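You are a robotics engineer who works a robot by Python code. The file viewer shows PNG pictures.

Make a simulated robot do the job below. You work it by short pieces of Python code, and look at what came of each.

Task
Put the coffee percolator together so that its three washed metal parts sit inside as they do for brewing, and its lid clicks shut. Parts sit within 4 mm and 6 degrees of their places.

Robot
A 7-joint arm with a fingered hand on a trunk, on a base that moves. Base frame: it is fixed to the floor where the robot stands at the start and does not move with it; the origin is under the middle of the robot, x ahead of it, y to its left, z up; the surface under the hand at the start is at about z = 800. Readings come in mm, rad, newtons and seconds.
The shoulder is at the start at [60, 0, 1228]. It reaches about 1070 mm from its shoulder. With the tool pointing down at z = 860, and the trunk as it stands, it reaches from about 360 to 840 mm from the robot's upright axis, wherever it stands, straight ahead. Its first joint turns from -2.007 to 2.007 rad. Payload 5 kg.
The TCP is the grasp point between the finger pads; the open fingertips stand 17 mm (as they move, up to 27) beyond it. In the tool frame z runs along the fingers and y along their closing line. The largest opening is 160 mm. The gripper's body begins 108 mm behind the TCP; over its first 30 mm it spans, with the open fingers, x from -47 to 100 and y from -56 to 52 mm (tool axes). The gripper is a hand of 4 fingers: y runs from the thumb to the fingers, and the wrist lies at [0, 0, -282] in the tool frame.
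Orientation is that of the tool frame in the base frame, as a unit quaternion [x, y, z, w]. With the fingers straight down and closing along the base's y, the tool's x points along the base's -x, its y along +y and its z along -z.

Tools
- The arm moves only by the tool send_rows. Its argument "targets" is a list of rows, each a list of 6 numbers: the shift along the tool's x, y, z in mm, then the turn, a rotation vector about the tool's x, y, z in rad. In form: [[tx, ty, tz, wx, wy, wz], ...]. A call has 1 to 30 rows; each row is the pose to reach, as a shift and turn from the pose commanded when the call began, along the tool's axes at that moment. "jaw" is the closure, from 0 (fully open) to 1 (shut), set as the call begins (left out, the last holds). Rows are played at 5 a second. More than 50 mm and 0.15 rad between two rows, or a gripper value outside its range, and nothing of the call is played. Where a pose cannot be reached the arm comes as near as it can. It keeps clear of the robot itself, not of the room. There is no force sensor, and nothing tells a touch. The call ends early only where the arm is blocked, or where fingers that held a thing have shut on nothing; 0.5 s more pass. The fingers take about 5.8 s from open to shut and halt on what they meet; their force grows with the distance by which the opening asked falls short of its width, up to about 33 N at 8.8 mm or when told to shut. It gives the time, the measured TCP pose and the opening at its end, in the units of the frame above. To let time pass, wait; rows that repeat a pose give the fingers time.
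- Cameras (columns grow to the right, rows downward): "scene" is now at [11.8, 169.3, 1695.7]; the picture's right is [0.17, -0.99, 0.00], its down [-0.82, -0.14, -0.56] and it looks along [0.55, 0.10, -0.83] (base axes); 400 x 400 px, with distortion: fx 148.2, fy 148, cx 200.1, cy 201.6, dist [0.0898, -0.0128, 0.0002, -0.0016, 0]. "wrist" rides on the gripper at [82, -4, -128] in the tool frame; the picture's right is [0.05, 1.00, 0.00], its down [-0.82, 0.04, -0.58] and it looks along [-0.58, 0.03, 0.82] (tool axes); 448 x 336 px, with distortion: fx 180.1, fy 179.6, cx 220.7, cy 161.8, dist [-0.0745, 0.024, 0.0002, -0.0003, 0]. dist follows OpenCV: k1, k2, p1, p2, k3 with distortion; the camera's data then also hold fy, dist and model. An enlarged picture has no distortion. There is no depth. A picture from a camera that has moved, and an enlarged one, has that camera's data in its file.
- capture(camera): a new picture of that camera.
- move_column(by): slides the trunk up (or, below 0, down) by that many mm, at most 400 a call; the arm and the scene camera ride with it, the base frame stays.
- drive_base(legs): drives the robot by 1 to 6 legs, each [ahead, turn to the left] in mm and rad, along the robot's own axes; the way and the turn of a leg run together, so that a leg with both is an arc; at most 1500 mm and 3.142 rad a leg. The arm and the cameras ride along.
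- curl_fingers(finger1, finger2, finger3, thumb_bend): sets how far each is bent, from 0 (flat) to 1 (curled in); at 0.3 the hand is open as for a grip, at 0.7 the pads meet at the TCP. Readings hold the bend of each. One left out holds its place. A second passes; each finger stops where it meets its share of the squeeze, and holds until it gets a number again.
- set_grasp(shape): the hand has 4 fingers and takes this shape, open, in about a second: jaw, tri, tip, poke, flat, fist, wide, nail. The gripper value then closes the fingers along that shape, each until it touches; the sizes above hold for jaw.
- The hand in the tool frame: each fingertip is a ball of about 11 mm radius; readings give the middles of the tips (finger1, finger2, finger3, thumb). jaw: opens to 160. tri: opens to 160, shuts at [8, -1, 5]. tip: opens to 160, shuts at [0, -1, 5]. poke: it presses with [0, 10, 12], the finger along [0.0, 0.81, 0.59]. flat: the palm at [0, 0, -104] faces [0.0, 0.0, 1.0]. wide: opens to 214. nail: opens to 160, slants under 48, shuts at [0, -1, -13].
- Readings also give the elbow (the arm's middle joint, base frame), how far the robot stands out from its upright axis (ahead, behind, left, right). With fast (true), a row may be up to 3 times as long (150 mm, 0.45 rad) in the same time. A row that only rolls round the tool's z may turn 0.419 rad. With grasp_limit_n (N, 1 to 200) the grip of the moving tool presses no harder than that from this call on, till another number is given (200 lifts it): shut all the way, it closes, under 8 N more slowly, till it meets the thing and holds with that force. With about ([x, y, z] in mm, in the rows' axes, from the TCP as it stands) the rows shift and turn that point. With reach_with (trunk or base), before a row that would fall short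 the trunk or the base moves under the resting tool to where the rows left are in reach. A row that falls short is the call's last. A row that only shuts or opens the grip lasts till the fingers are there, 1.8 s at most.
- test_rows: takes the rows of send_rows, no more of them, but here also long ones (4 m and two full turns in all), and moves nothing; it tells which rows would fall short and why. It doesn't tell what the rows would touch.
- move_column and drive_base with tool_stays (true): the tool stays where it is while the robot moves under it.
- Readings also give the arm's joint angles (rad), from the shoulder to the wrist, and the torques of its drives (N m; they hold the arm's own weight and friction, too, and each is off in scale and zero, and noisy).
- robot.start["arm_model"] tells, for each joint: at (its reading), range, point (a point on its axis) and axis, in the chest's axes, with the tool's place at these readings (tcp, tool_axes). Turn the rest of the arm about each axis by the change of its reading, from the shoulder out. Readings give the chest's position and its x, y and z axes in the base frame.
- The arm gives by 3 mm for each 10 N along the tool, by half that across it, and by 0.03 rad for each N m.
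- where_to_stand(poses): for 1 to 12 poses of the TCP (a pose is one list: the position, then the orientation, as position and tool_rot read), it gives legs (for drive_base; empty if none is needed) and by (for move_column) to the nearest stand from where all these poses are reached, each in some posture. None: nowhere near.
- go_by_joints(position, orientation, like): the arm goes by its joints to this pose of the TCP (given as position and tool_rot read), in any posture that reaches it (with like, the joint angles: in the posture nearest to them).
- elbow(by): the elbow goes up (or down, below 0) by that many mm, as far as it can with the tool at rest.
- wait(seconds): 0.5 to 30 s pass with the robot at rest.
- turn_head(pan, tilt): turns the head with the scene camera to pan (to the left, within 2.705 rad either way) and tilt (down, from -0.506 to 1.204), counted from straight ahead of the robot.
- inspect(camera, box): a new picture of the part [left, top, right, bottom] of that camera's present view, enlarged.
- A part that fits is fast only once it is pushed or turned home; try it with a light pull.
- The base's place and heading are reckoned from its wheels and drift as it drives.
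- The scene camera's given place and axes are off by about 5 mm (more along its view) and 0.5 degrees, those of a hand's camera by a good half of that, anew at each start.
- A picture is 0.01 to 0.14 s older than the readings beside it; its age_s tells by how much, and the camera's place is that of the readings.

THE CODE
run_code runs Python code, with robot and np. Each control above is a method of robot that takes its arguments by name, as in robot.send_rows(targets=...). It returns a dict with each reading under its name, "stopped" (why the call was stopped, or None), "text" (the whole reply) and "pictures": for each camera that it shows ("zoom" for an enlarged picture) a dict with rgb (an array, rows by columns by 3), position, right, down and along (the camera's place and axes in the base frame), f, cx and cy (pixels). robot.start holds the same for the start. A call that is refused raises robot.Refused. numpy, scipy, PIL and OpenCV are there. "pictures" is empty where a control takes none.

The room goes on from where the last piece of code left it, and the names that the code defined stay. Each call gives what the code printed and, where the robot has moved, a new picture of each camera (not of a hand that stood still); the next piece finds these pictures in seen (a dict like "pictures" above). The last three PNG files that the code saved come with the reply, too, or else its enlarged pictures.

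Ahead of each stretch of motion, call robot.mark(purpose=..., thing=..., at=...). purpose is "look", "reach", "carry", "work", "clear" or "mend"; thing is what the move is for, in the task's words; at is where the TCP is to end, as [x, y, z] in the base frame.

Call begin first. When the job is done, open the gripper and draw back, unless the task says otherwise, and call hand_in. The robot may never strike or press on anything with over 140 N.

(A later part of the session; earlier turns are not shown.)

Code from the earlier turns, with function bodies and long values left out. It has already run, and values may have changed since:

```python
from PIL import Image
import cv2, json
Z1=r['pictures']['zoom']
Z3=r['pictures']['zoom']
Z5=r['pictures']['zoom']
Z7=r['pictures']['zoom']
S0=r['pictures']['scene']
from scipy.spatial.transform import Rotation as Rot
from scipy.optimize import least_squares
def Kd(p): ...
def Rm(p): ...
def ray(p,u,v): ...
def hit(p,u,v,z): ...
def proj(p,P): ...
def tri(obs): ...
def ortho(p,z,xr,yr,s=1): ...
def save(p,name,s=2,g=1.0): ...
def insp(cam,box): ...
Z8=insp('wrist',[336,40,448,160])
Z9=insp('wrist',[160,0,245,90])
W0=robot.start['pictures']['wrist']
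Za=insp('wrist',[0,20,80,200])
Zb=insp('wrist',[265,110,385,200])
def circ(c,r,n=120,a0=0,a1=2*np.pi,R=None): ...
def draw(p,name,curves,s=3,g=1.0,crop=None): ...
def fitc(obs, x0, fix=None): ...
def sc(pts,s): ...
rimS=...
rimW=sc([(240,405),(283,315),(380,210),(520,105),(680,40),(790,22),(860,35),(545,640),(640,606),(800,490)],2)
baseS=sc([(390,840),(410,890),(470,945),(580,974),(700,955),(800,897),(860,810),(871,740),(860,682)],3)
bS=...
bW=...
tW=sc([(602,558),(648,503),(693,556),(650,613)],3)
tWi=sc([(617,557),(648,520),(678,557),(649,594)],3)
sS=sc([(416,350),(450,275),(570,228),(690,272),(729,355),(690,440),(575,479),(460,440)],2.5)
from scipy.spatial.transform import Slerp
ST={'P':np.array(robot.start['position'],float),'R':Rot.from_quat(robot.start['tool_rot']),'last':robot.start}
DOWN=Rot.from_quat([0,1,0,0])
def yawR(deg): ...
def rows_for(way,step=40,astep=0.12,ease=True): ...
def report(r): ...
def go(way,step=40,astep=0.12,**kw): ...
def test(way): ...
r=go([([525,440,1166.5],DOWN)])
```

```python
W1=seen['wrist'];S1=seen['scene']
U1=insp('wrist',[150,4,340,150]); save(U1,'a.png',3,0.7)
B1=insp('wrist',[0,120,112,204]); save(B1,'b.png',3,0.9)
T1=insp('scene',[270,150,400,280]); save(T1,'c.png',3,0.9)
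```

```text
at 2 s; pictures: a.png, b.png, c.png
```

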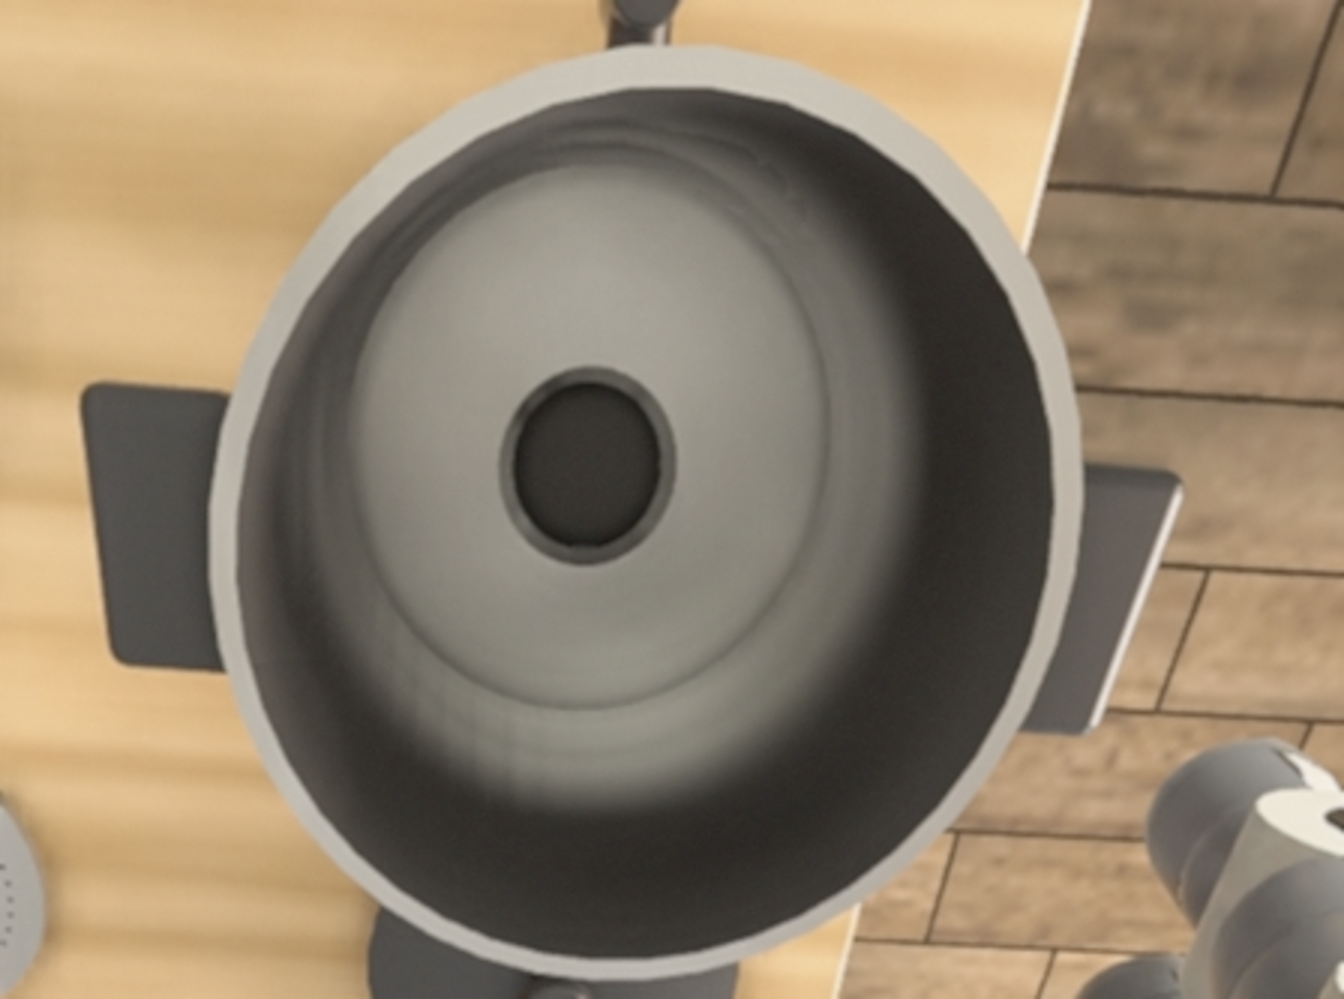

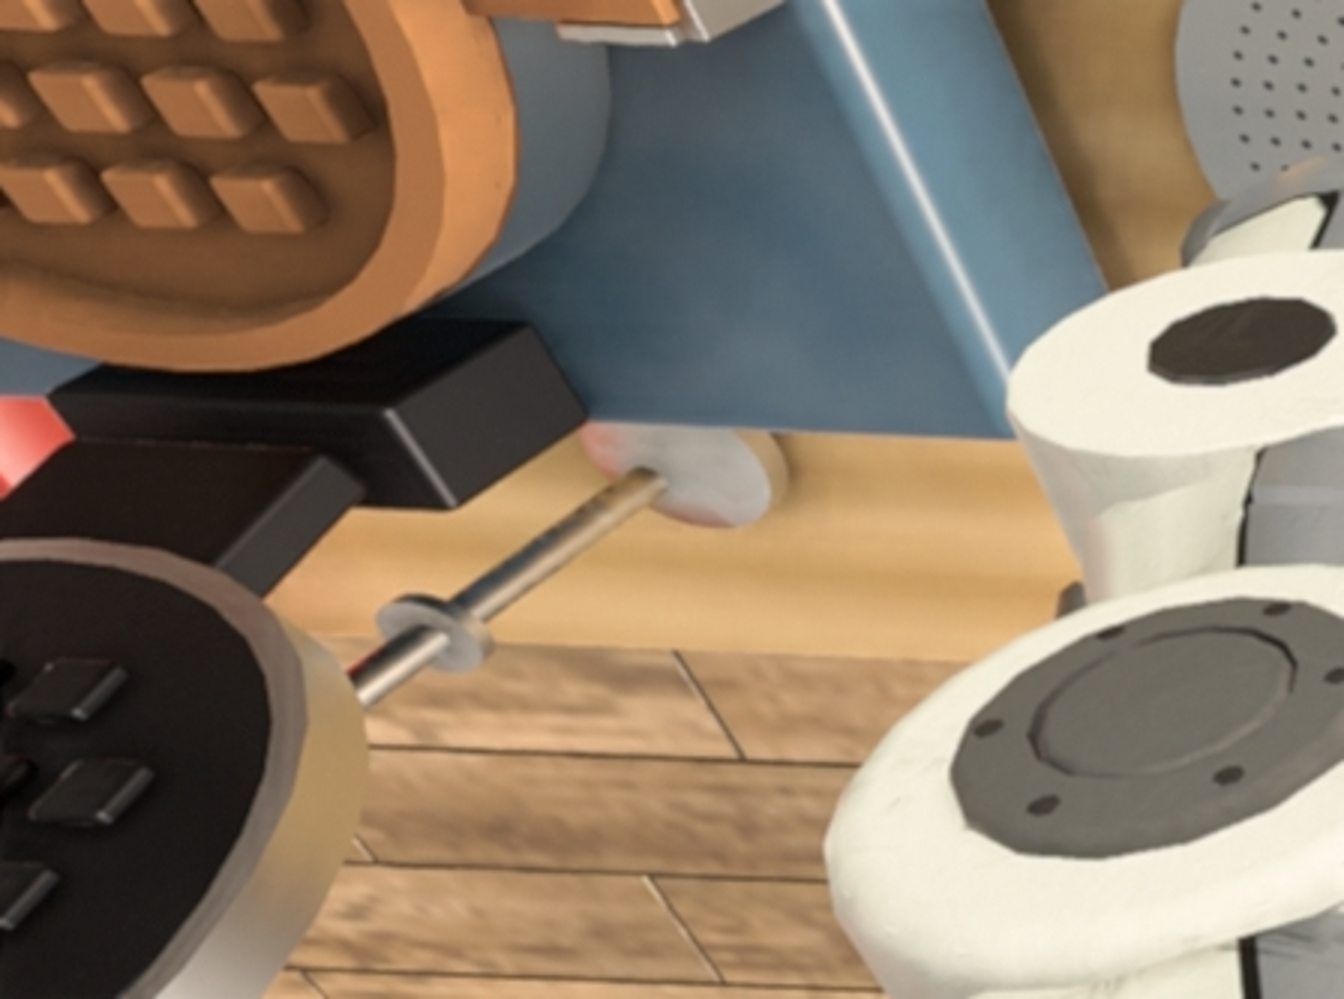

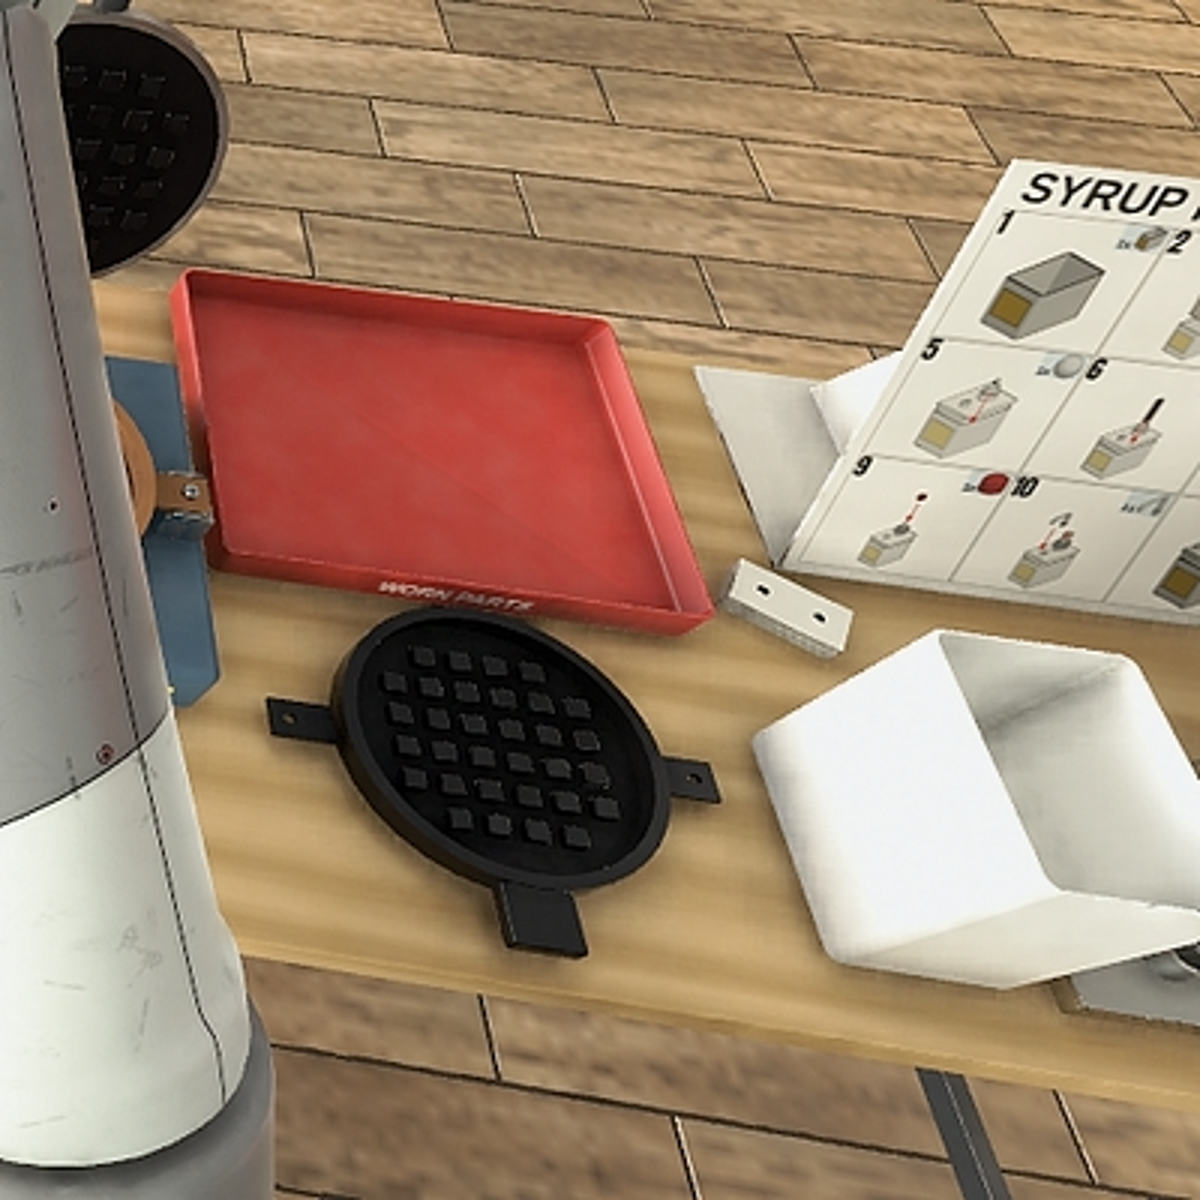

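```python
rimU=sc([(209,560),(225,400),(290,270),(390,150),(540,66),(680,44),(850,85),(960,160),(1030,255),(1083,490),(1060,650),(1020,735),(860,905),(740,962),(610,979),(450,945),(330,865),(250,740)],3)
rimUi=sc([(237,550),(255,410),(320,270),(410,178),(550,105),(670,87),(790,103),(920,175),(1010,295),(1053,490),(1030,650),(975,760),(860,875),(730,942),(610,958),(470,932),(350,850),(270,720)],3)
print('rim W1+W0',fitc([(U1,rimU),(Z8,rimW[:7])],[500,460,1040,88]))
print('rim W1+S',fitc([(U1,rimU),(Z5,rimS)],[500,460,1040,88]))
print('rim in',fitc([(U1,rimUi)],[500,460,1040,88],{2:1047}))
flo=sc([(352,440),(385,300),(470,200),(595,160),(720,200),(800,300),(829,420),(800,570),(720,665),(585,710),(460,675),(380,580)],3)
well=sc([(499,465),(525,395),(590,366),(655,395),(677,462),(650,535),(585,566),(523,537)],3)
wellb=sc([(513,465),(535,405),(588,382),(640,405),(661,462),(638,523),(585,547),(533,523)],3)
for z in (830,840,850,860,870): print(z,fitc([(U1,flo)],[500,460,z,88],{2:z}),fitc([(U1,well)],[500,460,z,30],{2:z}),fitc([(U1,wellb)],[500,460,z,30],{2:z}))
foot=sc([(583,435),(600,470),(660,512),(730,527),(765,512),(771,490),(755,455),(730,430)],3)
for z in (805,810,815): print('foot',z,fitc([(B1,foot)],[830,-100,z,25],{2:z}))
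B2=insp('wrist',[0,150,100,240]); save(B2,'b.png',3,0.8)
save(Z3,'a.png',3,0.7)
```

```text
rim W1+W0 (array([ 498.34,  463.22, 1044.6 ,   87.9 ]), 0.9882254499079972)
rim W1+S (array([ 496.92,  462.22, 1053.23,   85.57]), 1.316468773496558)
rim in (array([ 496.96,  462.68, 1047.  ,   81.55]), 0.4359460588836082)
830 (array([499.79, 465.08, 830.  ,  86.54]), 0.9489475429880908) (array([499.81, 464.53, 830.  ,  32.1 ]), 0.21372260373367172) (array([499.04, 464.09, 830.  ,  26.51]), 0.24001855848351833)
840 (array([498.53, 464.4 , 840.  ,  84.67]), 0.9284884220406445) (array([498.54, 463.86, 840.  ,  31.41]), 0.20904587895011048) (array([497.79, 463.43, 840.  ,  25.94]), 0.23463864832979583)
850 (array([497.26, 463.72, 850.  ,  82.8 ]), 0.9080133456240163) (array([497.28, 463.19, 850.  ,  30.71]), 0.20437449538883445) (array([496.54, 462.77, 850.  ,  25.37]), 0.2292705697017742)
860 (array([496.  , 463.03, 860.  ,  80.93]), 0.8875227998091249) (array([496.01, 462.52, 860.  ,  30.02]), 0.19970878276567183) (array([495.29, 462.1 , 860.  ,  24.8 ]), 0.22391480203909989)
870 (array([494.73, 462.35, 870.  ,  79.07]), 0.8670115866315232) (array([494.74, 461.84, 870.  ,  29.33]), 0.1950470842060247) (array([494.04, 461.44, 870.  ,  24.23]), 0.21857163866111945)
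foot 805 (array([ 801.68, -115.79,  805.  ,   24.7 ]), 0.2671218375734456)
foot 810 (array([ 797.99, -110.17,  810.  ,   24.45]), 0.2643511796597975)
foot 815 (array([ 794.3 , -104.54,  815.  ,   24.2 ]), 0.26158168535462617)
at 2 s; pictures: b.png, a.png
```

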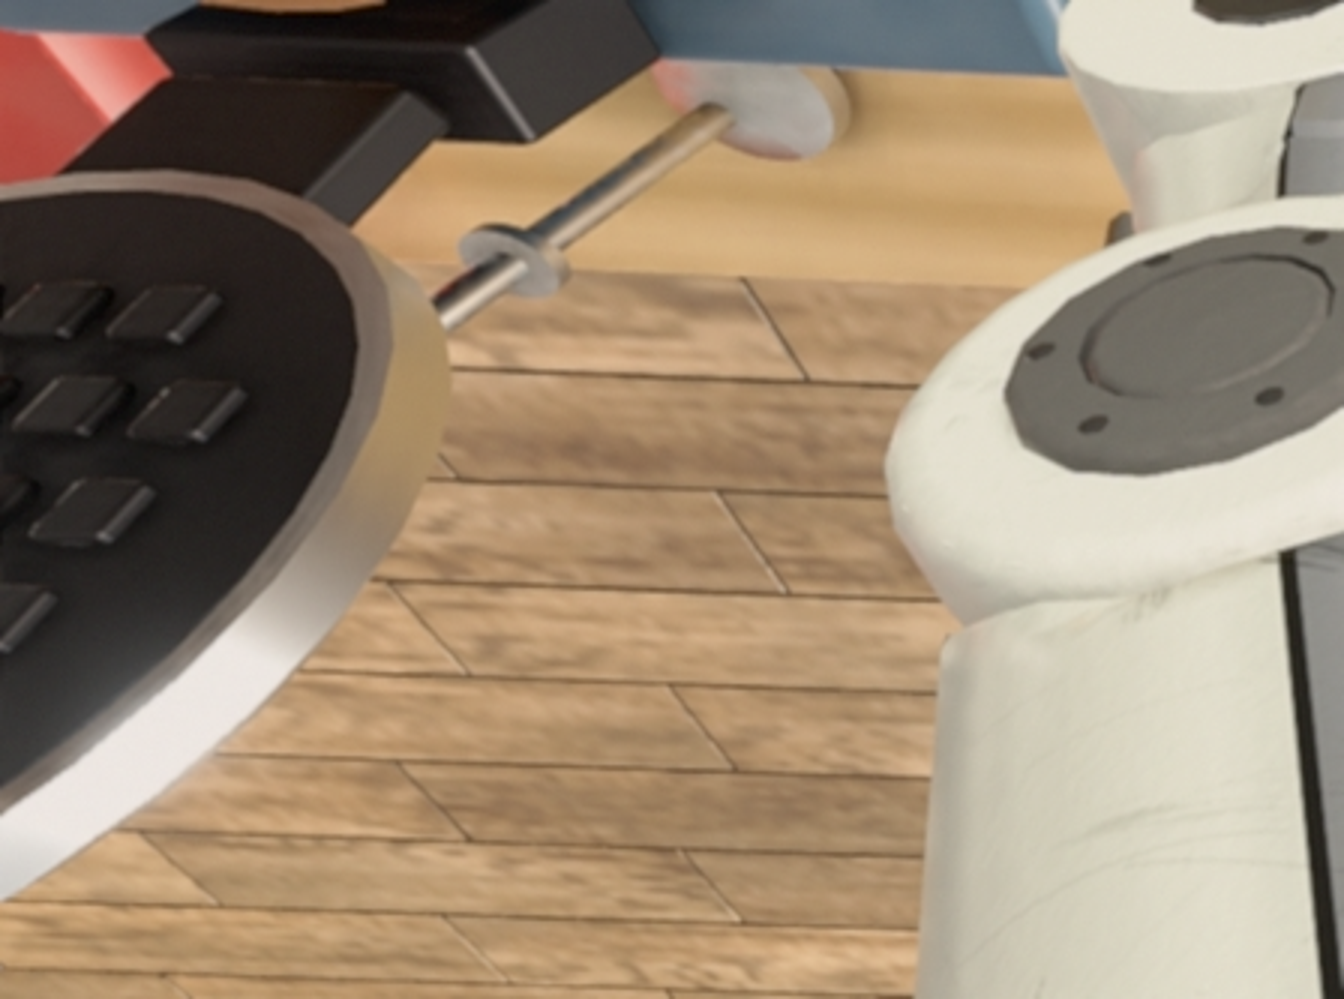

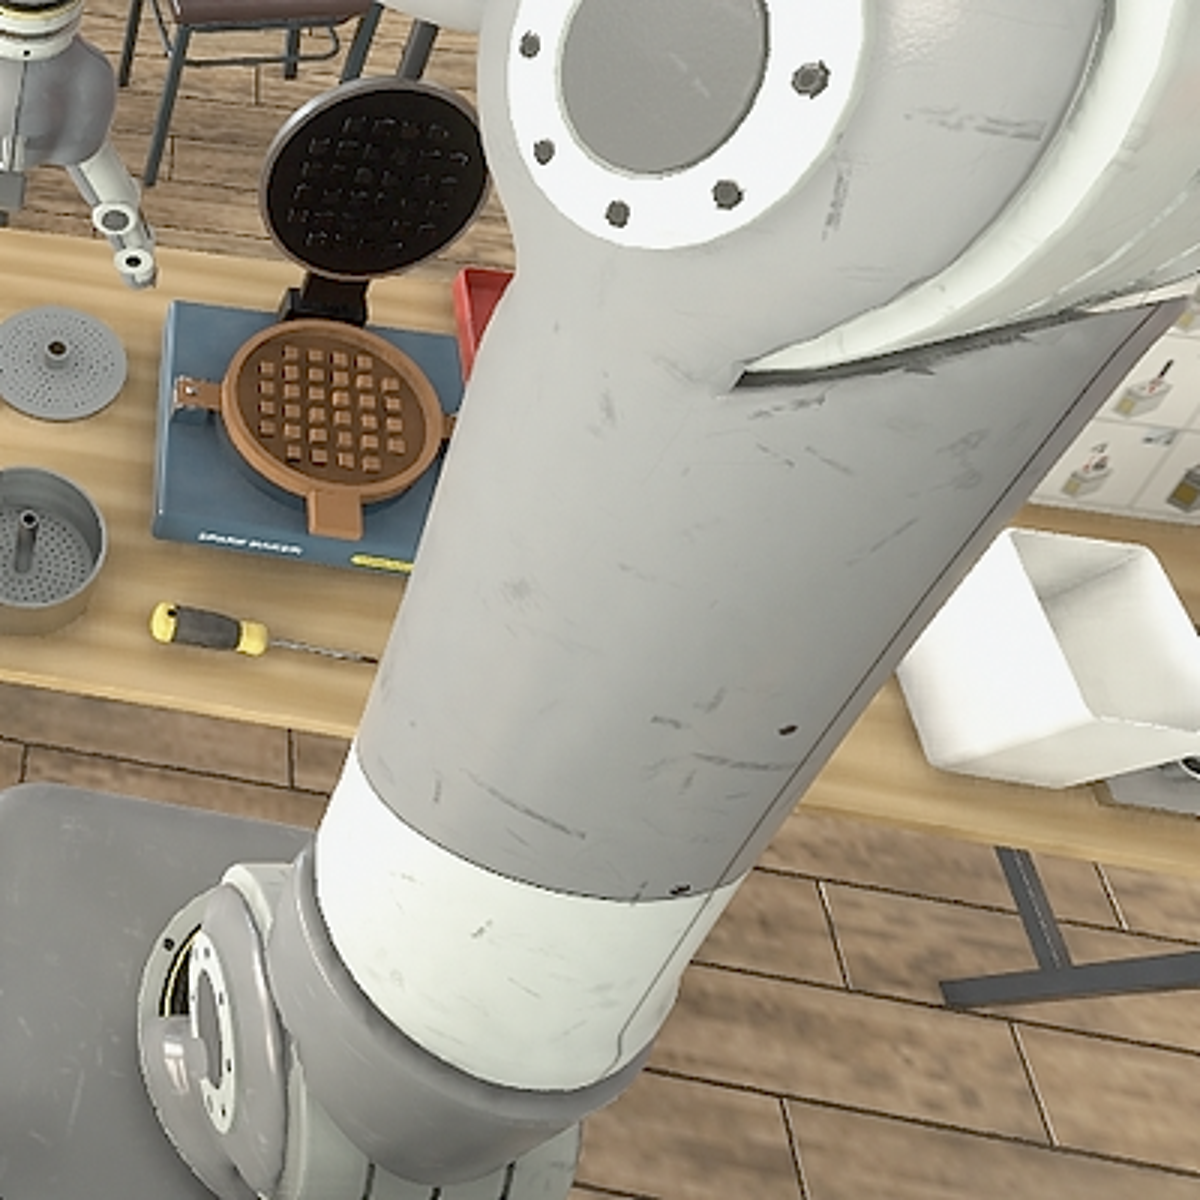

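```python
lS=sc([(268,195),(280,150),(320,104),(390,85),(450,100),(480,130),(486,180),(460,228),(410,262),(350,273),(300,258),(275,228)],3)
lT=sc([(100,22),(160,36),(205,75),(222,130),(205,190),(160,240),(100,268)],3)
lW=sc([(0,202),(110,190),(220,202),(300,238),(345,290),(358,350),(335,440),(270,555),(170,675),(60,770),(0,810)],3)
def fit3(obs,x0):
    rays=[(np.array(p['position']),np.array([ray(p,u,v) for u,v in pts])) for p,pts in obs]
    def f(x):
        n=np.array([-np.cos(x[4]),0,np.sin(x[4])]);o=[]
        for c,w in rays:
            t=((x[:3]-c)@n)/(w@n);P=c+w*t[:,None]
            o+=list(np.linalg.norm(P-x[:3],axis=1)-x[3])
        return np.array(o)
    s=least_squares(f,x0);return s.x,np.sqrt(np.mean(s.fun**2))
x,e=fit3([(Z3,lS),(T1,lT),(B2,lW)],[780,-110,1050,85,0.2]);print(x,np.degrees(x[4]),e);WL=x
print('hinge top front left',tri([(Z3,*sc([(283,297)],3)[0]),(B1,*sc([(388,410)],3)[0])]))
print('base back left top',tri([(Z3,*sc([(175,300)],3)[0]),(B1,*sc([(1010,437)],3)[0])]))
print('screw',tri([(Z3,*sc([(191,391)],3)[0]),(Za,*sc([(599,398)],2)[0])]))
for nm,uv in dict(tfl=(388,410),tbl=(452,505),bfl=(525,322),bbl=(588,420),tfr=(47,392)).items():
    print(nm,[hit(B1,*sc([uv],3)[0],z) for z in (840,850,900,920)])
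# stem axis heights
def onvert(p,u,v,xy):
    w=ray(p,u,v);o=np.array(p['position']);t=((np.array(xy)-o[:2])@w[:2])/(w[:2]@w[:2]);return o+w*t
for zf in (808,812,816):
    f=fitc([(B1,foot)],[830,-100,zf,25],{2:zf})[0]
    print(zf,f,onvert(B1,*sc([(655,480)],3)[0],f[:2]),onvert(B1,*sc([(430,637)],3)[0],f[:2]),onvert(B1,*sc([(357,689)],3)[0],f[:2]))
```

```text
[ 754.54 -100.11 1047.7    93.69    0.28] 16.04078260350669 3.2265153187170634
hinge top front left (array([715.77, -52.29, 921.25]), [8.86213745148041, 8.86213745148049])
base back left top (array([746.58,  42.99, 869.38]), [3.9998561682395315, 3.9998561682395395])
screw (array([600.18,  29.53, 916.7 ]), [0.13505423718302126, 0.1350542371830369])
tfl [array([ 762.82, -147.07,  840.  ]), array([ 755.72, -134.27,  850.  ]), array([720.25, -70.27, 900.  ]), array([706.06, -44.67, 920.  ])]
tbl [array([ 794.66, -147.53,  840.  ]), array([ 786.87, -134.72,  850.  ]), array([747.88, -70.67, 900.  ]), array([732.29, -45.05, 920.  ])]
bfl [array([732.31, -94.58, 840.  ]), array([725.89, -82.94, 850.  ]), array([693.79, -24.73, 900.  ]), array([680.94,  -1.44, 920.  ])]
bbl [array([763.2 , -94.09, 840.  ]), array([756.1 , -82.46, 850.  ]), array([720.58, -24.3 , 900.  ]), array([706.38,  -1.04, 920.  ])]
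tfr [array([ 761.85, -236.42,  840.  ]), array([ 754.78, -221.65,  850.  ]), array([ 719.42, -147.8 ,  900.  ]), array([ 705.27, -118.26,  920.  ])]
808 [ 799.46 -112.41  808.     24.55] [ 800.   -112.06  817.07] [ 799.39 -112.46  890.69] [ 799.38 -112.47  911.6 ]
812 [ 796.51 -107.92  812.     24.35] [ 797.04 -107.56  821.  ] [ 796.44 -107.96  894.  ] [ 796.43 -107.97  914.75]
816 [ 793.56 -103.42  816.     24.14] [ 794.09 -103.07  824.92] [ 793.49 -103.47  897.32] [ 793.47 -103.47  917.89]
at 2 s; pictures: none, as the robot has not moved
```

```python
K1=insp('wrist',[34,0,142,81]); save(K1,'a.png',3,0.8)
L1=insp('wrist',[188,120,268,180])
P1=insp('wrist',[85,98,165,158])
Image.fromarray(np.vstack([cv2.resize((255*(q['rgb']/255.)**.7).astype(np.uint8),None,fx=2,fy=2,interpolation=cv2.INTER_CUBIC) for q in (L1,P1)])).save('b.png')
H1=insp('scene',[128,116,194,182]); save(H1,'c.png',3,1.0)
print('legs',hit(S0,510/3,762/3,0),hit(S0,1135/3,872/3,0),hit(S0,1078/3,878/3,0))
print('carriage',hit(S0,640/3,768/3,1100),hit(S0,590/3,900/3,1100))
print('base',[hit(S0,550/3,940/3,z) for z in (100,300,500)])
def tiltR(phi,th):
    # tool x towards azimuth phi, hand leaning th towards phi
    return Rot.from_euler('z',phi,degrees=True)*Rot.from_euler('y',th,degrees=True)*Rot.from_euler('x',180,degrees=True)
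for ph,th in ((30,28),(45,35),(20,35)):
    print(robot.where_to_stand(poses=[[797,-108,990]+list(tiltR(ph,th).as_quat())])['text'])
```

```text
legs [390.92 570.7    0.  ] [  444.99 -1414.34     0.  ] [  392.53 -1248.06    -0.  ]
carriage [ 165.72  144.22 1100.  ] [  21.65  181.99 1100.  ]
base [array([-66.77, 296.55, 100.  ]), array([-56.92, 280.6 , 300.  ]), array([-47.08, 264.65, 500.  ])]
legs: [[225.0, 0.0]]
by: 0.0
legs: [[225.0, 0.0]]
by: 0.0
legs: [[300.0, 0.0]]
by: 0.0
at 2 s; pictures: scene, wrist, a.png, b.png, c.png
```

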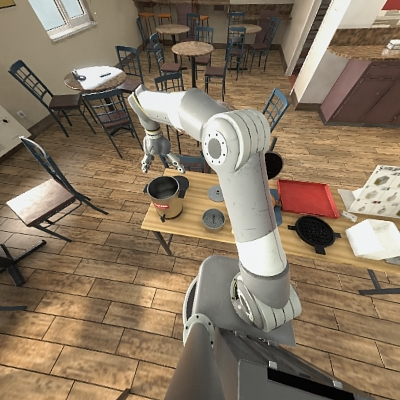

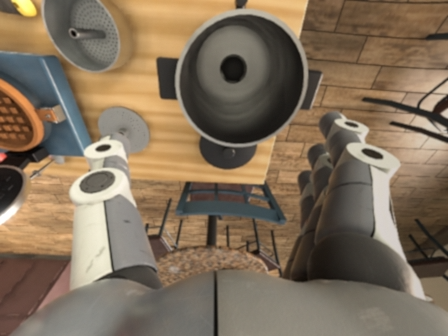

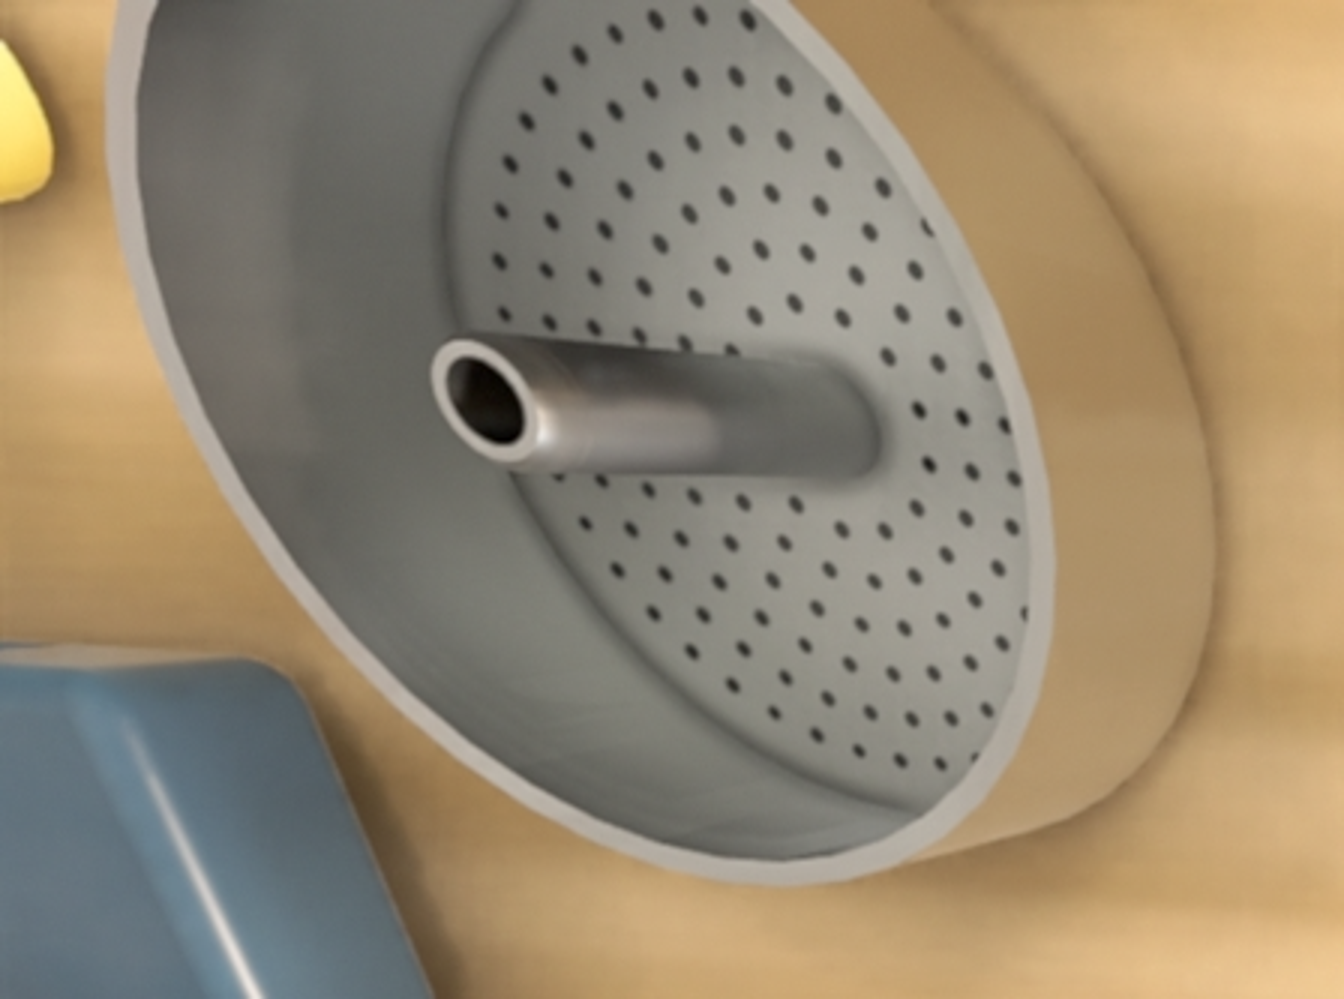

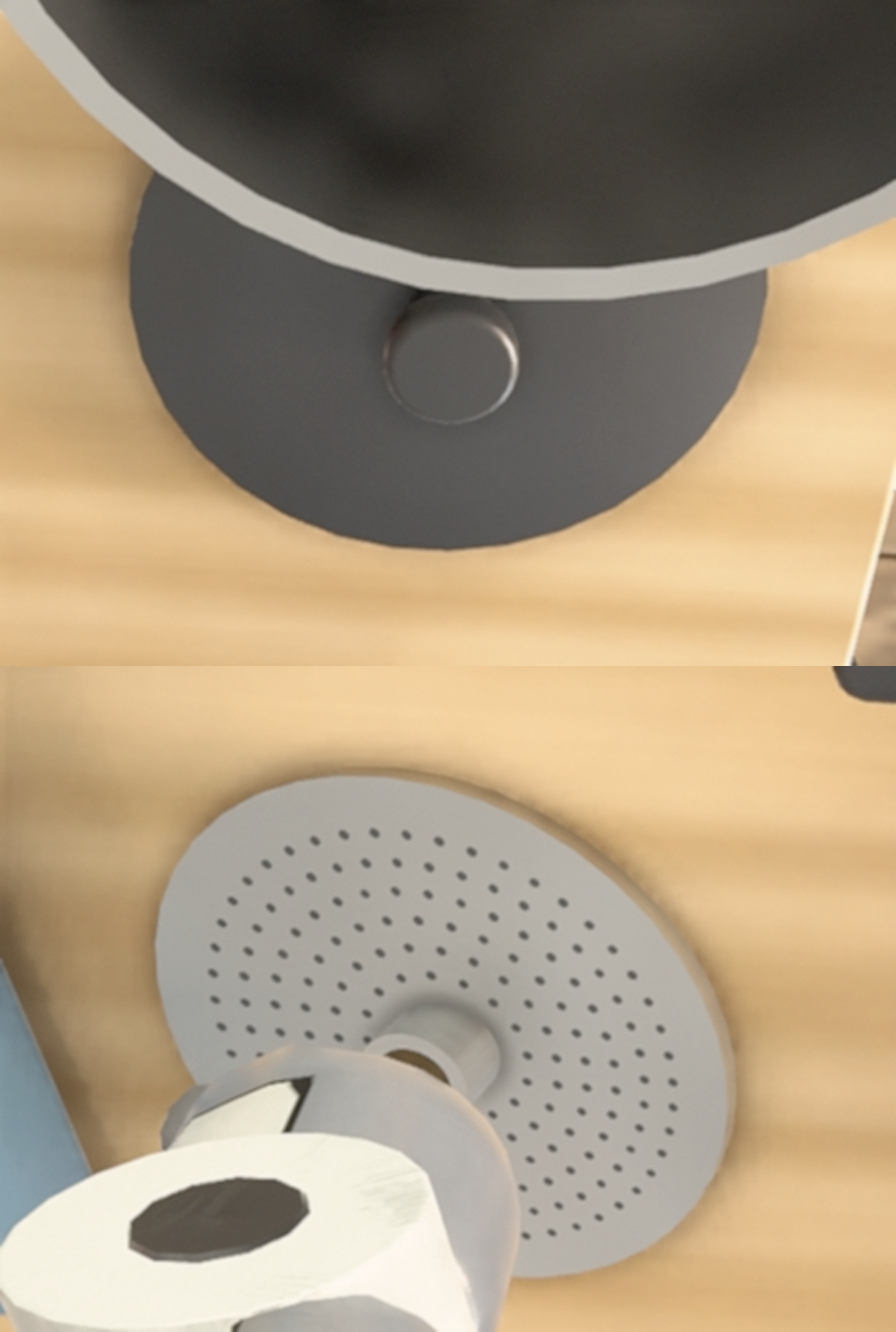

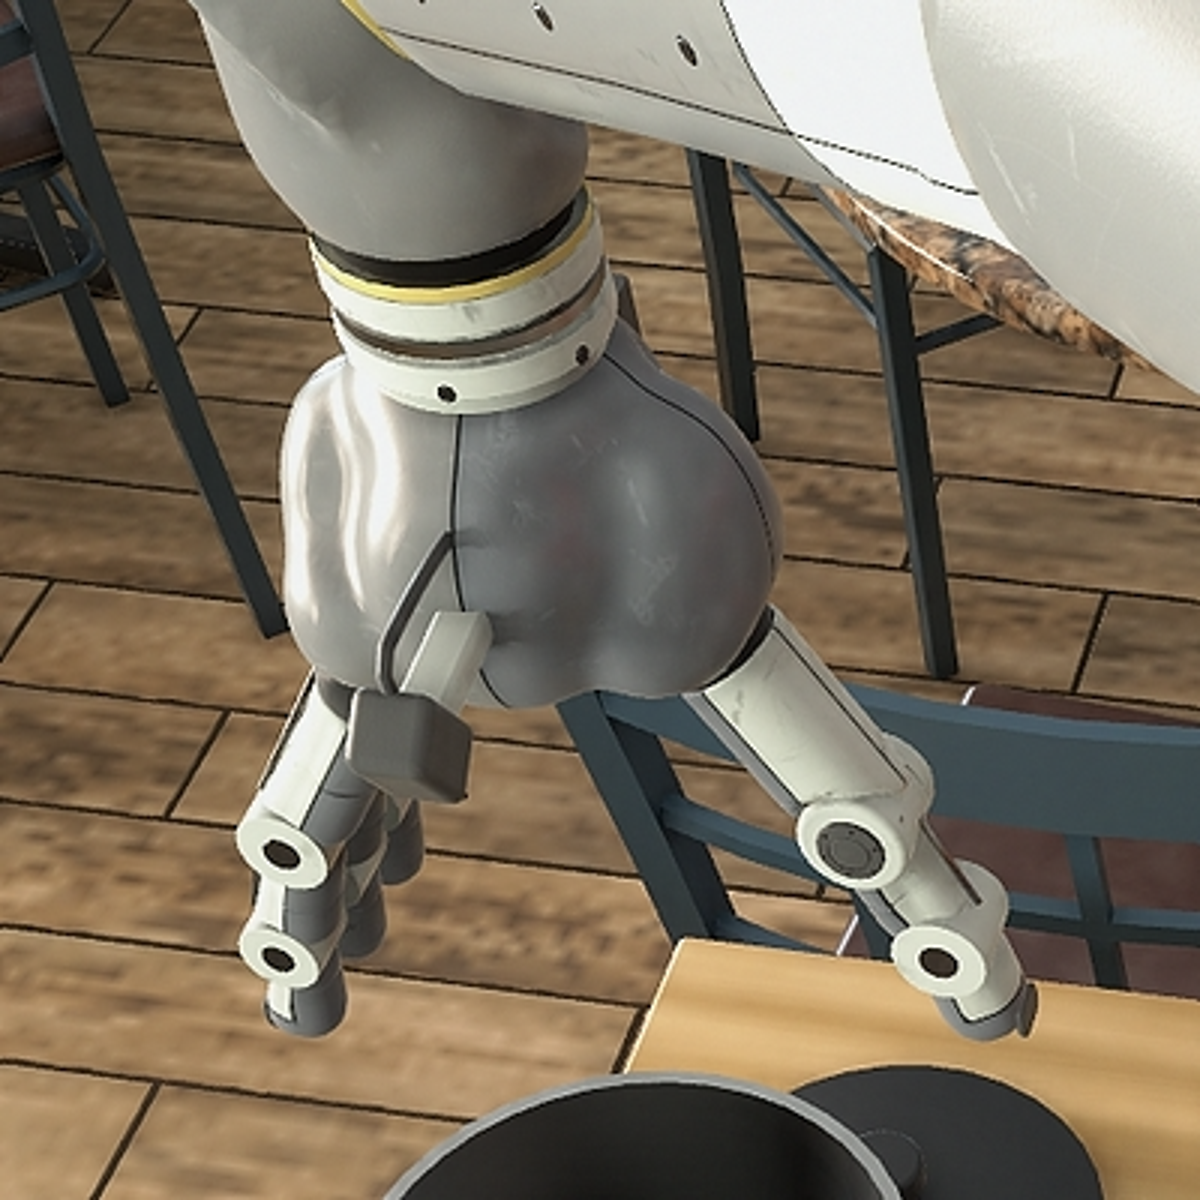

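```python
def pt(p,u,v,s=3): return (p,)+tuple(sc([(u,v)],s)[0])
bK=sc([(118,0),(106,130),(135,320),(230,530),(350,680),(500,795),(640,862),(780,886),(900,862),(1010,760),(1055,580),(1020,370),(930,170),(790,0)],3)
bKi=sc([(150,0),(136,120),(165,320),(260,520),(380,665),(520,775),(650,838),(780,859),(890,835),(985,745),(1030,580),(995,375),(900,180),(755,0)],3)
x,e=fitc([(K1,bK),(Z9,bW)],[445,160,880,66]);print('basket rim',x,e,fitc([(K1,bKi)],x,{2:x[2]}))
tK=sc([(430,375),(440,348),(465,338),(505,360),(535,420),(528,450),(503,462),(460,435)],3)
tKi=sc([(446,380),(467,355),(500,372),(525,420),(503,446),(468,425)],3)
print('tube',fitc([(K1,tK),(Z9,tW)],[445,160,880,8]),fitc([(K1,tKi),(Z9,tWi)],[445,160,880,8]))
bb=sc([(1065,135),(1150,275),(1200,420),(1217,550),(1195,690),(1130,785),(1080,815)],3)
for z in (795,800,805): print('basket bottom',fitc([(K1,bb)],[445,160,z,70],{2:z}))
fK=sc([(517,0),(460,110),(443,220),(458,320),(515,480),(600,610),(720,725),(820,785),(910,810)],3)
fW=sc([(387,480),(420,300),(540,170),(665,136),(800,180),(930,320),(985,520),(940,720),(820,835),(700,862),(560,820),(440,680)],3)
print('basket floor',fitc([(K1,fK),(Z9,fW)],[445,160,810,66]))
sP=sc([(155,945-666),(190,845-666),(280,785-666),(360,775-666),(480,800-666),(600,875-666),(690,985-666),(727,1100-666),(700,1200-666),(620,1263-666),(540,1277-666),(190,1075-666)],2)
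s0=np.array([(147,258),(158,232),(189,219),(222,231),(236,260),(224,287),(194,298),(160,285)],float)
print('spreader',fitc([(P1,sP),(Z1,s0)],[690,160,810,76]))
lL=sc([(152,178),(130,280),(150,375),(230,480),(330,532),(445,549),(560,530),(670,468),(745,370),(768,280)],2)
l0=sc([(590,252),(450,226),(300,255),(170,345),(90,460),(80,540),(120,650),(220,710),(330,721)],3)
print('lid',fitc([(L1,lL),(Zb,l0)],[730,470,815,88]))
kL=sc([(389,367),(410,325),(452,313),(495,325),(515,365),(497,405),(452,422),(408,405)],2)
k0=sc([(358,575),(380,540),(430,523),(470,580),(440,608),(405,616),(370,602)],3)
print('knob',fitc([(L1,kL),(Zb,k0)],[730,470,850,18]))
def intool(p,u,v,xt,P,R):
    o=R.inv().apply(np.array(p['position'])-P);w=R.inv().apply(ray(p,u,v));return o+w*(xt-o[0])/w[0]
P=np.array(ST['last']['position']);R=Rot.from_quat(ST['last']['tool_rot'])
print('thumb DIP',R.inv().apply(tri([pt(H1,938,962),pt(B1,1240,341)])[0]-P),'PIP',R.inv().apply(tri([pt(H1,850,848),pt(B1,1163,703)])[0]-P))
P0=np.array(robot.start['position'])
for nm,a,b in (('DIP',(280,958),(952,168)),('PIP',(281,852),(1190,487))):
    for xt in (40,42,44): print(nm,intool(*pt(H1,*a),xt,P,R),intool(*pt(Zb,*b),xt,P0,DOWN))
```

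```text
basket rim [443.41 157.01 869.75  71.97] 1.1096518765150614 (array([440.96, 157.79, 869.75,  67.73]), 0.30105013889690097)
tube (array([441.6 , 157.18, 897.03,   7.66]), 1.0304044437678168) (array([441.77, 156.72, 895.95,   5.65]), 0.8443137381050811)
basket bottom (array([440.98, 152.23, 795.  ,  74.7 ]), 0.32752372411498953)
basket bottom (array([440.98, 155.05, 800.  ,  73.95]), 0.3241752892679382)
basket bottom (array([440.98, 157.88, 805.  ,  73.19]), 0.3208279963438626)
basket floor (array([442.26, 156.41, 801.01,  66.9 ]), 1.0897531373066836)
spreader (array([689.16, 151.79, 807.12,  77.04]), 0.827692293629338)
lid (array([723.98, 469.67, 808.23,  89.86]), 0.6995327351984988)
knob (array([723.52, 469.37, 846.23,  17.29]), 1.359363775450902)
thumb DIP [ 14.91 -85.54 -23.25] PIP [ 17.42 -68.39 -60.07]
DIP [ 40.    82.95 -23.77] [ 40.    83.04 -19.1 ]
DIP [ 42.    81.45 -25.9 ] [ 42.    78.78 -24.29]
DIP [ 44.    79.95 -28.03] [ 44.    74.52 -29.48]
PIP [ 40.    70.28 -61.32] [ 40.    70.63 -56.3 ]
PIP [ 42.    68.83 -63.29] [ 42.    66.96 -59.72]
PIP [ 44.    67.39 -65.26] [ 44.    63.3  -63.13]
at 2 s; pictures: none, as the robot has not moved
```

```python
oS=sc([(260,195),(272,145),(315,95),(390,77),(450,91),(492,185),(465,232),(412,267),(350,278),(298,262),(270,230)],3)
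oT=sc([(100,12),(165,27),(212,70),(231,128),(213,192),(165,246),(100,275)],3)
oW=sc([(0,185),(130,170),(250,182),(330,220),(378,275),(392,335),(375,410),(300,540),(190,670),(0,815)],3)
bkW=sc([(425,290),(447,340),(452,400),(420,510),(350,610),(290,680),(215,750),(100,835),(0,900)],3)
def fit4(front,back,x0,fixa=None):
    def rs(obs): return [(np.array(p['position']),np.array([ray(p,u,v) for u,v in pts])) for p,pts in obs]
    F,B=rs(front),rs(back)
    def f(x):
        a=x[4] if fixa is None else fixa
        n=np.array([-np.cos(a),0,np.sin(a)]);o=[]
        for RR,c0 in ((F,x[:3]),(B,x[:3]-n*x[5])):
          for c,w in RR:
            t=((c0-c)@n)/(w@n);P=c+w*t[:,None]
            o+=list(np.linalg.norm(P-c0,axis=1)-x[3])
        return np.array(o)
    s=least_squares(f,x0);return s.x,np.sqrt(np.mean(s.fun**2))
x,e=fit4([(Z3,oS),(T1,oT),(B2,oW)],[(B2,bkW)],[755,-100,1048,100,.28,25]);print(x,np.degrees(x[4]),e);WL=x
def handpts(w):
    # spheres (x,y,z,r) in tool frame for opening w
    t=w/160;S=[]
    for xs,sg,rr in (((30,0,-30),1,13),((0,),-1,16)):
        J=np.array([(35,-108),(45+23*t,-51-10*t),(28+52*t,-22-3*t),(11+80*t+(2 if sg<0 else 0),6)])
        for xx in xs:
            for k in range(3):
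                for s in np.linspace(0,1,5):
                    q=J[k]*(1-s)+J[k+1]*s; S.append((xx,sg*q[0],q[1],rr if k<2 else 13-2*s))
    for xx in (-30,0,30):
        for yy in (-36,0,34):
            for zz in (-122,-150): S.append((xx,yy,zz,20))
    S+= [(85,-4,-135,20),(0,0,-200,42),(0,0,-250,50)]
    return np.array(S)
def lid_clear(P,R,w,c,a,rad,th):
    S=handpts(w);Q=R.apply(S[:,:3])+P
    n=np.array([-np.cos(a),0,np.sin(a)]);d=(Q-(c-n*th/2));h=d@n;rho=np.linalg.norm(d-np.outer(h,n),axis=1)
    dh=np.abs(h)-th/2;dr=rho-rad
    D=np.where((dh<0)&(dr<0),np.maximum(dh,dr),np.hypot(np.maximum(dh,0),np.maximum(dr,0)))-S[:,3]
    return D.min(),S[D.argmin()]
def urn_clear(P,R,w,c=(497,463),zr=1047,ri=81.5,ro=87.5):
    S=handpts(w);Q=R.apply(S[:,:3])+P
    rho=np.hypot(Q[:,0]-c[0],Q[:,1]-c[1]);dr=np.maximum(np.abs(rho-(ri+ro)/2)-(ro-ri)/2,0);dz=np.maximum(Q[:,2]-zr,0)
    return (np.hypot(dr,dz)-S[:,3]).min()
for th in (25,30,35,40,45,50):
    print(th,'urn',[round(urn_clear(np.array([497,463,z]),tiltR(0,th),22),1) for z in (1005,1015,1025)],'lid',[(ph,round(lid_clear(np.array([797,-108,980]),tiltR(ph,th),22,WL[:3],WL[4],WL[3],WL[5])[0],1)) for ph in (0,15,30,45,60,75,90)])
for dx in (120,160,200):
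    print(dx); test([([780-dx,200,1166],tiltR(100,15)),([797-dx,-108,985],tiltR(40,38))])
```

```text
[ 750.45  -97.5  1050.37  100.6     0.24   15.  ] 13.70190806428609 3.6553552155866966
25 urn [np.float64(-1.3), np.float64(-0.1), np.float64(4.9)] lid [(0, np.float64(5.3)), (15, np.float64(11.5)), (30, np.float64(0.7)), (45, np.float64(-10.3)), (60, np.float64(-21.0)), (75, np.float64(-25.0)), (90, np.float64(-23.7))]
30 urn [np.float64(-5.7), np.float64(-2.5), np.float64(0.4)] lid [(0, np.float64(5.4)), (15, np.float64(11.9)), (30, np.float64(10.3)), (45, np.float64(-2.4)), (60, np.float64(-15.0)), (75, np.float64(-26.7)), (90, np.float64(-25.4))]
35 urn [np.float64(-8.5), np.float64(-6.2), np.float64(-3.6)] lid [(0, np.float64(5.8)), (15, np.float64(12.2)), (30, np.float64(19.9)), (45, np.float64(5.6)), (60, np.float64(-9.1)), (75, np.float64(-24.6)), (90, np.float64(-27.3))]
40 urn [np.float64(-12.9), np.float64(-11.0), np.float64(-5.9)] lid [(0, np.float64(6.3)), (15, np.float64(12.8)), (30, np.float64(20.5)), (45, np.float64(11.4)), (60, np.float64(-3.2)), (75, np.float64(-20.2)), (90, np.float64(-25.7))]
45 urn [np.float64(-13.0), np.float64(-13.0), np.float64(-9.3)] lid [(0, np.float64(7.1)), (15, np.float64(13.5)), (30, np.float64(21.1)), (45, np.float64(13.9)), (60, np.float64(-0.4)), (75, np.float64(-16.0)), (90, np.float64(-26.5))]
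50 urn [np.float64(-13.0), np.float64(-13.0), np.float64(-13.0)] lid [(0, np.float64(8.2)), (15, np.float64(14.5)), (30, np.float64(21.3)), (45, np.float64(15.1)), (60, np.float64(1.9)), (75, np.float64(-12.3)), (90, np.float64(-26.7))]
120
every row is in reach
fingertips at the last pose, as now bent (base frame): [[751.0, -164.0, 962.0], [732.0, -180.0, 980.0], [714.0, -195.0, 999.0], [616.0, -39.0, 982.0]]
160
every row is in reach
fingertips at the last pose, as now bent (base frame): [[711.0, -164.0, 962.0], [692.0, -180.0, 980.0], [674.0, -195.0, 999.0], [576.0, -39.0, 982.0]]
200
every row is in reach
fingertips at the last pose, as now bent (base frame): [[671.0, -164.0, 962.0], [652.0, -180.0, 980.0], [634.0, -195.0, 999.0], [536.0, -39.0, 982.0]]
at 2 s; pictures: scene, wrist
```

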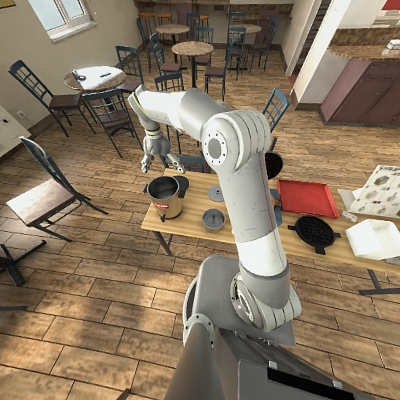

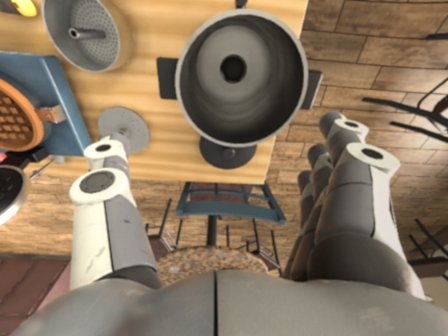

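```python
dx=140
print('stem');test([([780-dx,200,1166],tiltR(100,15)),([850-dx,-70,1050],tiltR(25,27)),([797-dx,-108,985],tiltR(22,27))])
for ph in (180,135,90):
    print('basket',ph);test([([442-dx,157,1166],tiltR(ph,0)),([442-dx,157,860],tiltR(ph,0))])
print('lid');test([([724-dx,470,1166],tiltR(135,0)),([724-dx,470,835],tiltR(135,0))])
print('high');test([([497-dx,463,1290],tiltR(100,27))])
```

```text
stem
every row is in reach
fingertips at the last pose, as now bent (base frame): [[713.0, -183.0, 966.0], [689.0, -193.0, 980.0], [664.0, -203.0, 993.0], [621.0, -24.0, 982.0]]
basket 180
would fall short: row 6, 7 (row 6: joint 4 at its end (1 is at the shoulder); short by 46.0 mm and 0.0 rad; another posture of the arm reaches the last pose; with reach_with the robot looks for a place from which the rows are in reach)
fingertips at the last pose, as now bent (base frame): [[272.0, 247.0, 854.0], [302.0, 247.0, 854.0], [332.0, 247.0, 854.0], [302.0, 65.0, 856.0]]
basket 135
would fall short: row 6, 7 (row 6: joint 4 at its end (1 is at the shoulder); short by 46.0 mm and 0.0 rad; another posture of the arm reaches the last pose; with reach_with the robot looks for a place from which the rows are in reach)
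fingertips at the last pose, as now bent (base frame): [[345.0, 242.0, 854.0], [366.0, 220.0, 854.0], [387.0, 199.0, 854.0], [237.0, 92.0, 856.0]]
basket 90
would fall short: row 6, 7 (row 6: joint 4 at its end (1 is at the shoulder); short by 46.0 mm and 0.0 rad; another posture of the arm reaches the last pose; with reach_with the robot looks for a place from which the rows are in reach)
fingertips at the last pose, as now bent (base frame): [[392.0, 187.0, 854.0], [392.0, 157.0, 854.0], [392.0, 127.0, 854.0], [210.0, 157.0, 856.0]]
lid
every row is in reach
fingertips at the last pose, as now bent (base frame): [[627.0, 555.0, 829.0], [648.0, 533.0, 829.0], [669.0, 512.0, 829.0], [519.0, 405.0, 831.0]]
high
every row is in reach
fingertips at the last pose, as now bent (base frame): [[442.0, 502.0, 1271.0], [446.0, 475.0, 1285.0], [451.0, 449.0, 1299.0], [267.0, 445.0, 1287.0]]
at 2 s; pictures: scene, wrist
```

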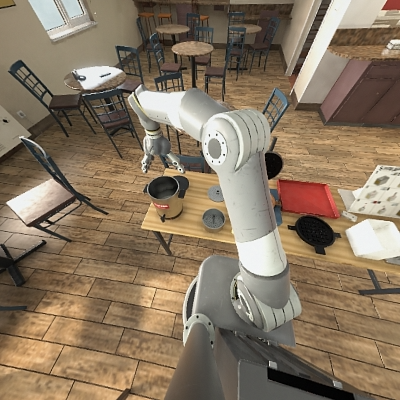

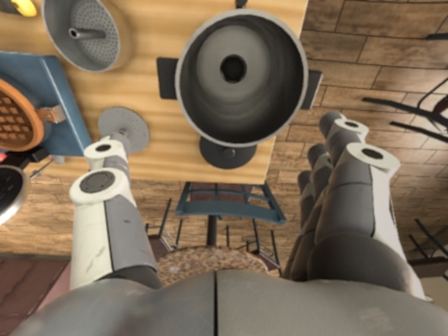

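```python
robot.mark(purpose='reach',thing='percolator stem',at=[695,440,1166])
r=robot.drive_base(legs=[[170,0]])
print(r['text'])
def sync(r):
    ST['P']=np.array(r['position'],float);ST['R']=Rot.from_quat(r['tool_rot']);ST['last']=r
dP=np.array(r['position'])-np.array(ST['last']['position']);dyaw=r['robot x, y, heading'][2]-ST['last']['robot x, y, heading'][2]
ST['P']=ST['P']+dP;ST['R']=Rot.from_euler('z',dyaw)*ST['R'];ST['last']=r
print(dP,dyaw)
```

```text
t: 3.4
position: [694.9, 439.3, 1165.8]
tool_rot: [0.0, 1.0, 0.0, 0.001]
gripper_width: 160.2
shape: jaw
bend: [0.3, 0.3, 0.3, 0.3]
fingertips: [[30.4, 90.7, 6.4], [0.2, 89.8, 6.9], [-30.0, 90.0, 5.2], [0.2, -91.7, 4.5]]
joint angles: [-0.541, 0.62, 0.346, 1.271, -0.654, 1.531, -1.134]
joint torques: [1.01, -29.82, 3.4, -13.0, -0.11, 0.13, -0.04]
elbow: [440.3, 143.7, 1523.2]
trunk travel left (down, up): [-837.0, 153.0]
robot x, y, heading: [170.1, 2.3, 0.0]
stands out: [586.0, 302.0, 541.0, 345.0]
chest position: [171.5, 0.9, 1227.7]
chest axes: [[1.0, 0.0001, -0.0006], [-0.0001, 1.0, -0.0003], [0.0006, 0.0003, 1.0]]
head pan, tilt: [0.173, 0.979]
[170.7   0.2   0.3] 0.005
at 3 s; pictures: scene, wrist
```

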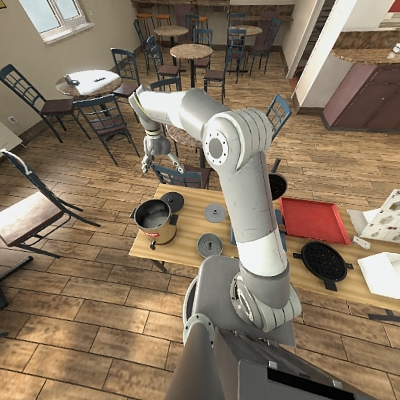

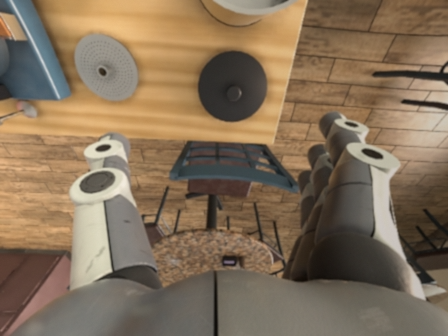

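```python
ST['R']=DOWN
W2=seen['wrist']
L2=insp('wrist',[180,45,288,126]); save(L2,'a.png',3,0.6)
P2=insp('wrist',[58,28,158,103]); save(P2,'b.png',3,0.9)
B3=insp('wrist',[0,70,80,130]); save(B3,'c.png',3,0.8)
print('chair', tri([(W1,180,213),(W2,173,176)]), tri([(W1,284,221),(W2,294,186)]))
```

```text
chair (array([963.5 , 312.98, 879.91]), [1.3702581960167168, 1.3702581960168227]) (array([987.98, 692.83, 879.33]), [4.1957192293848005, 4.1957192293849275])
at 3 s; pictures: a.png, b.png, c.png
```

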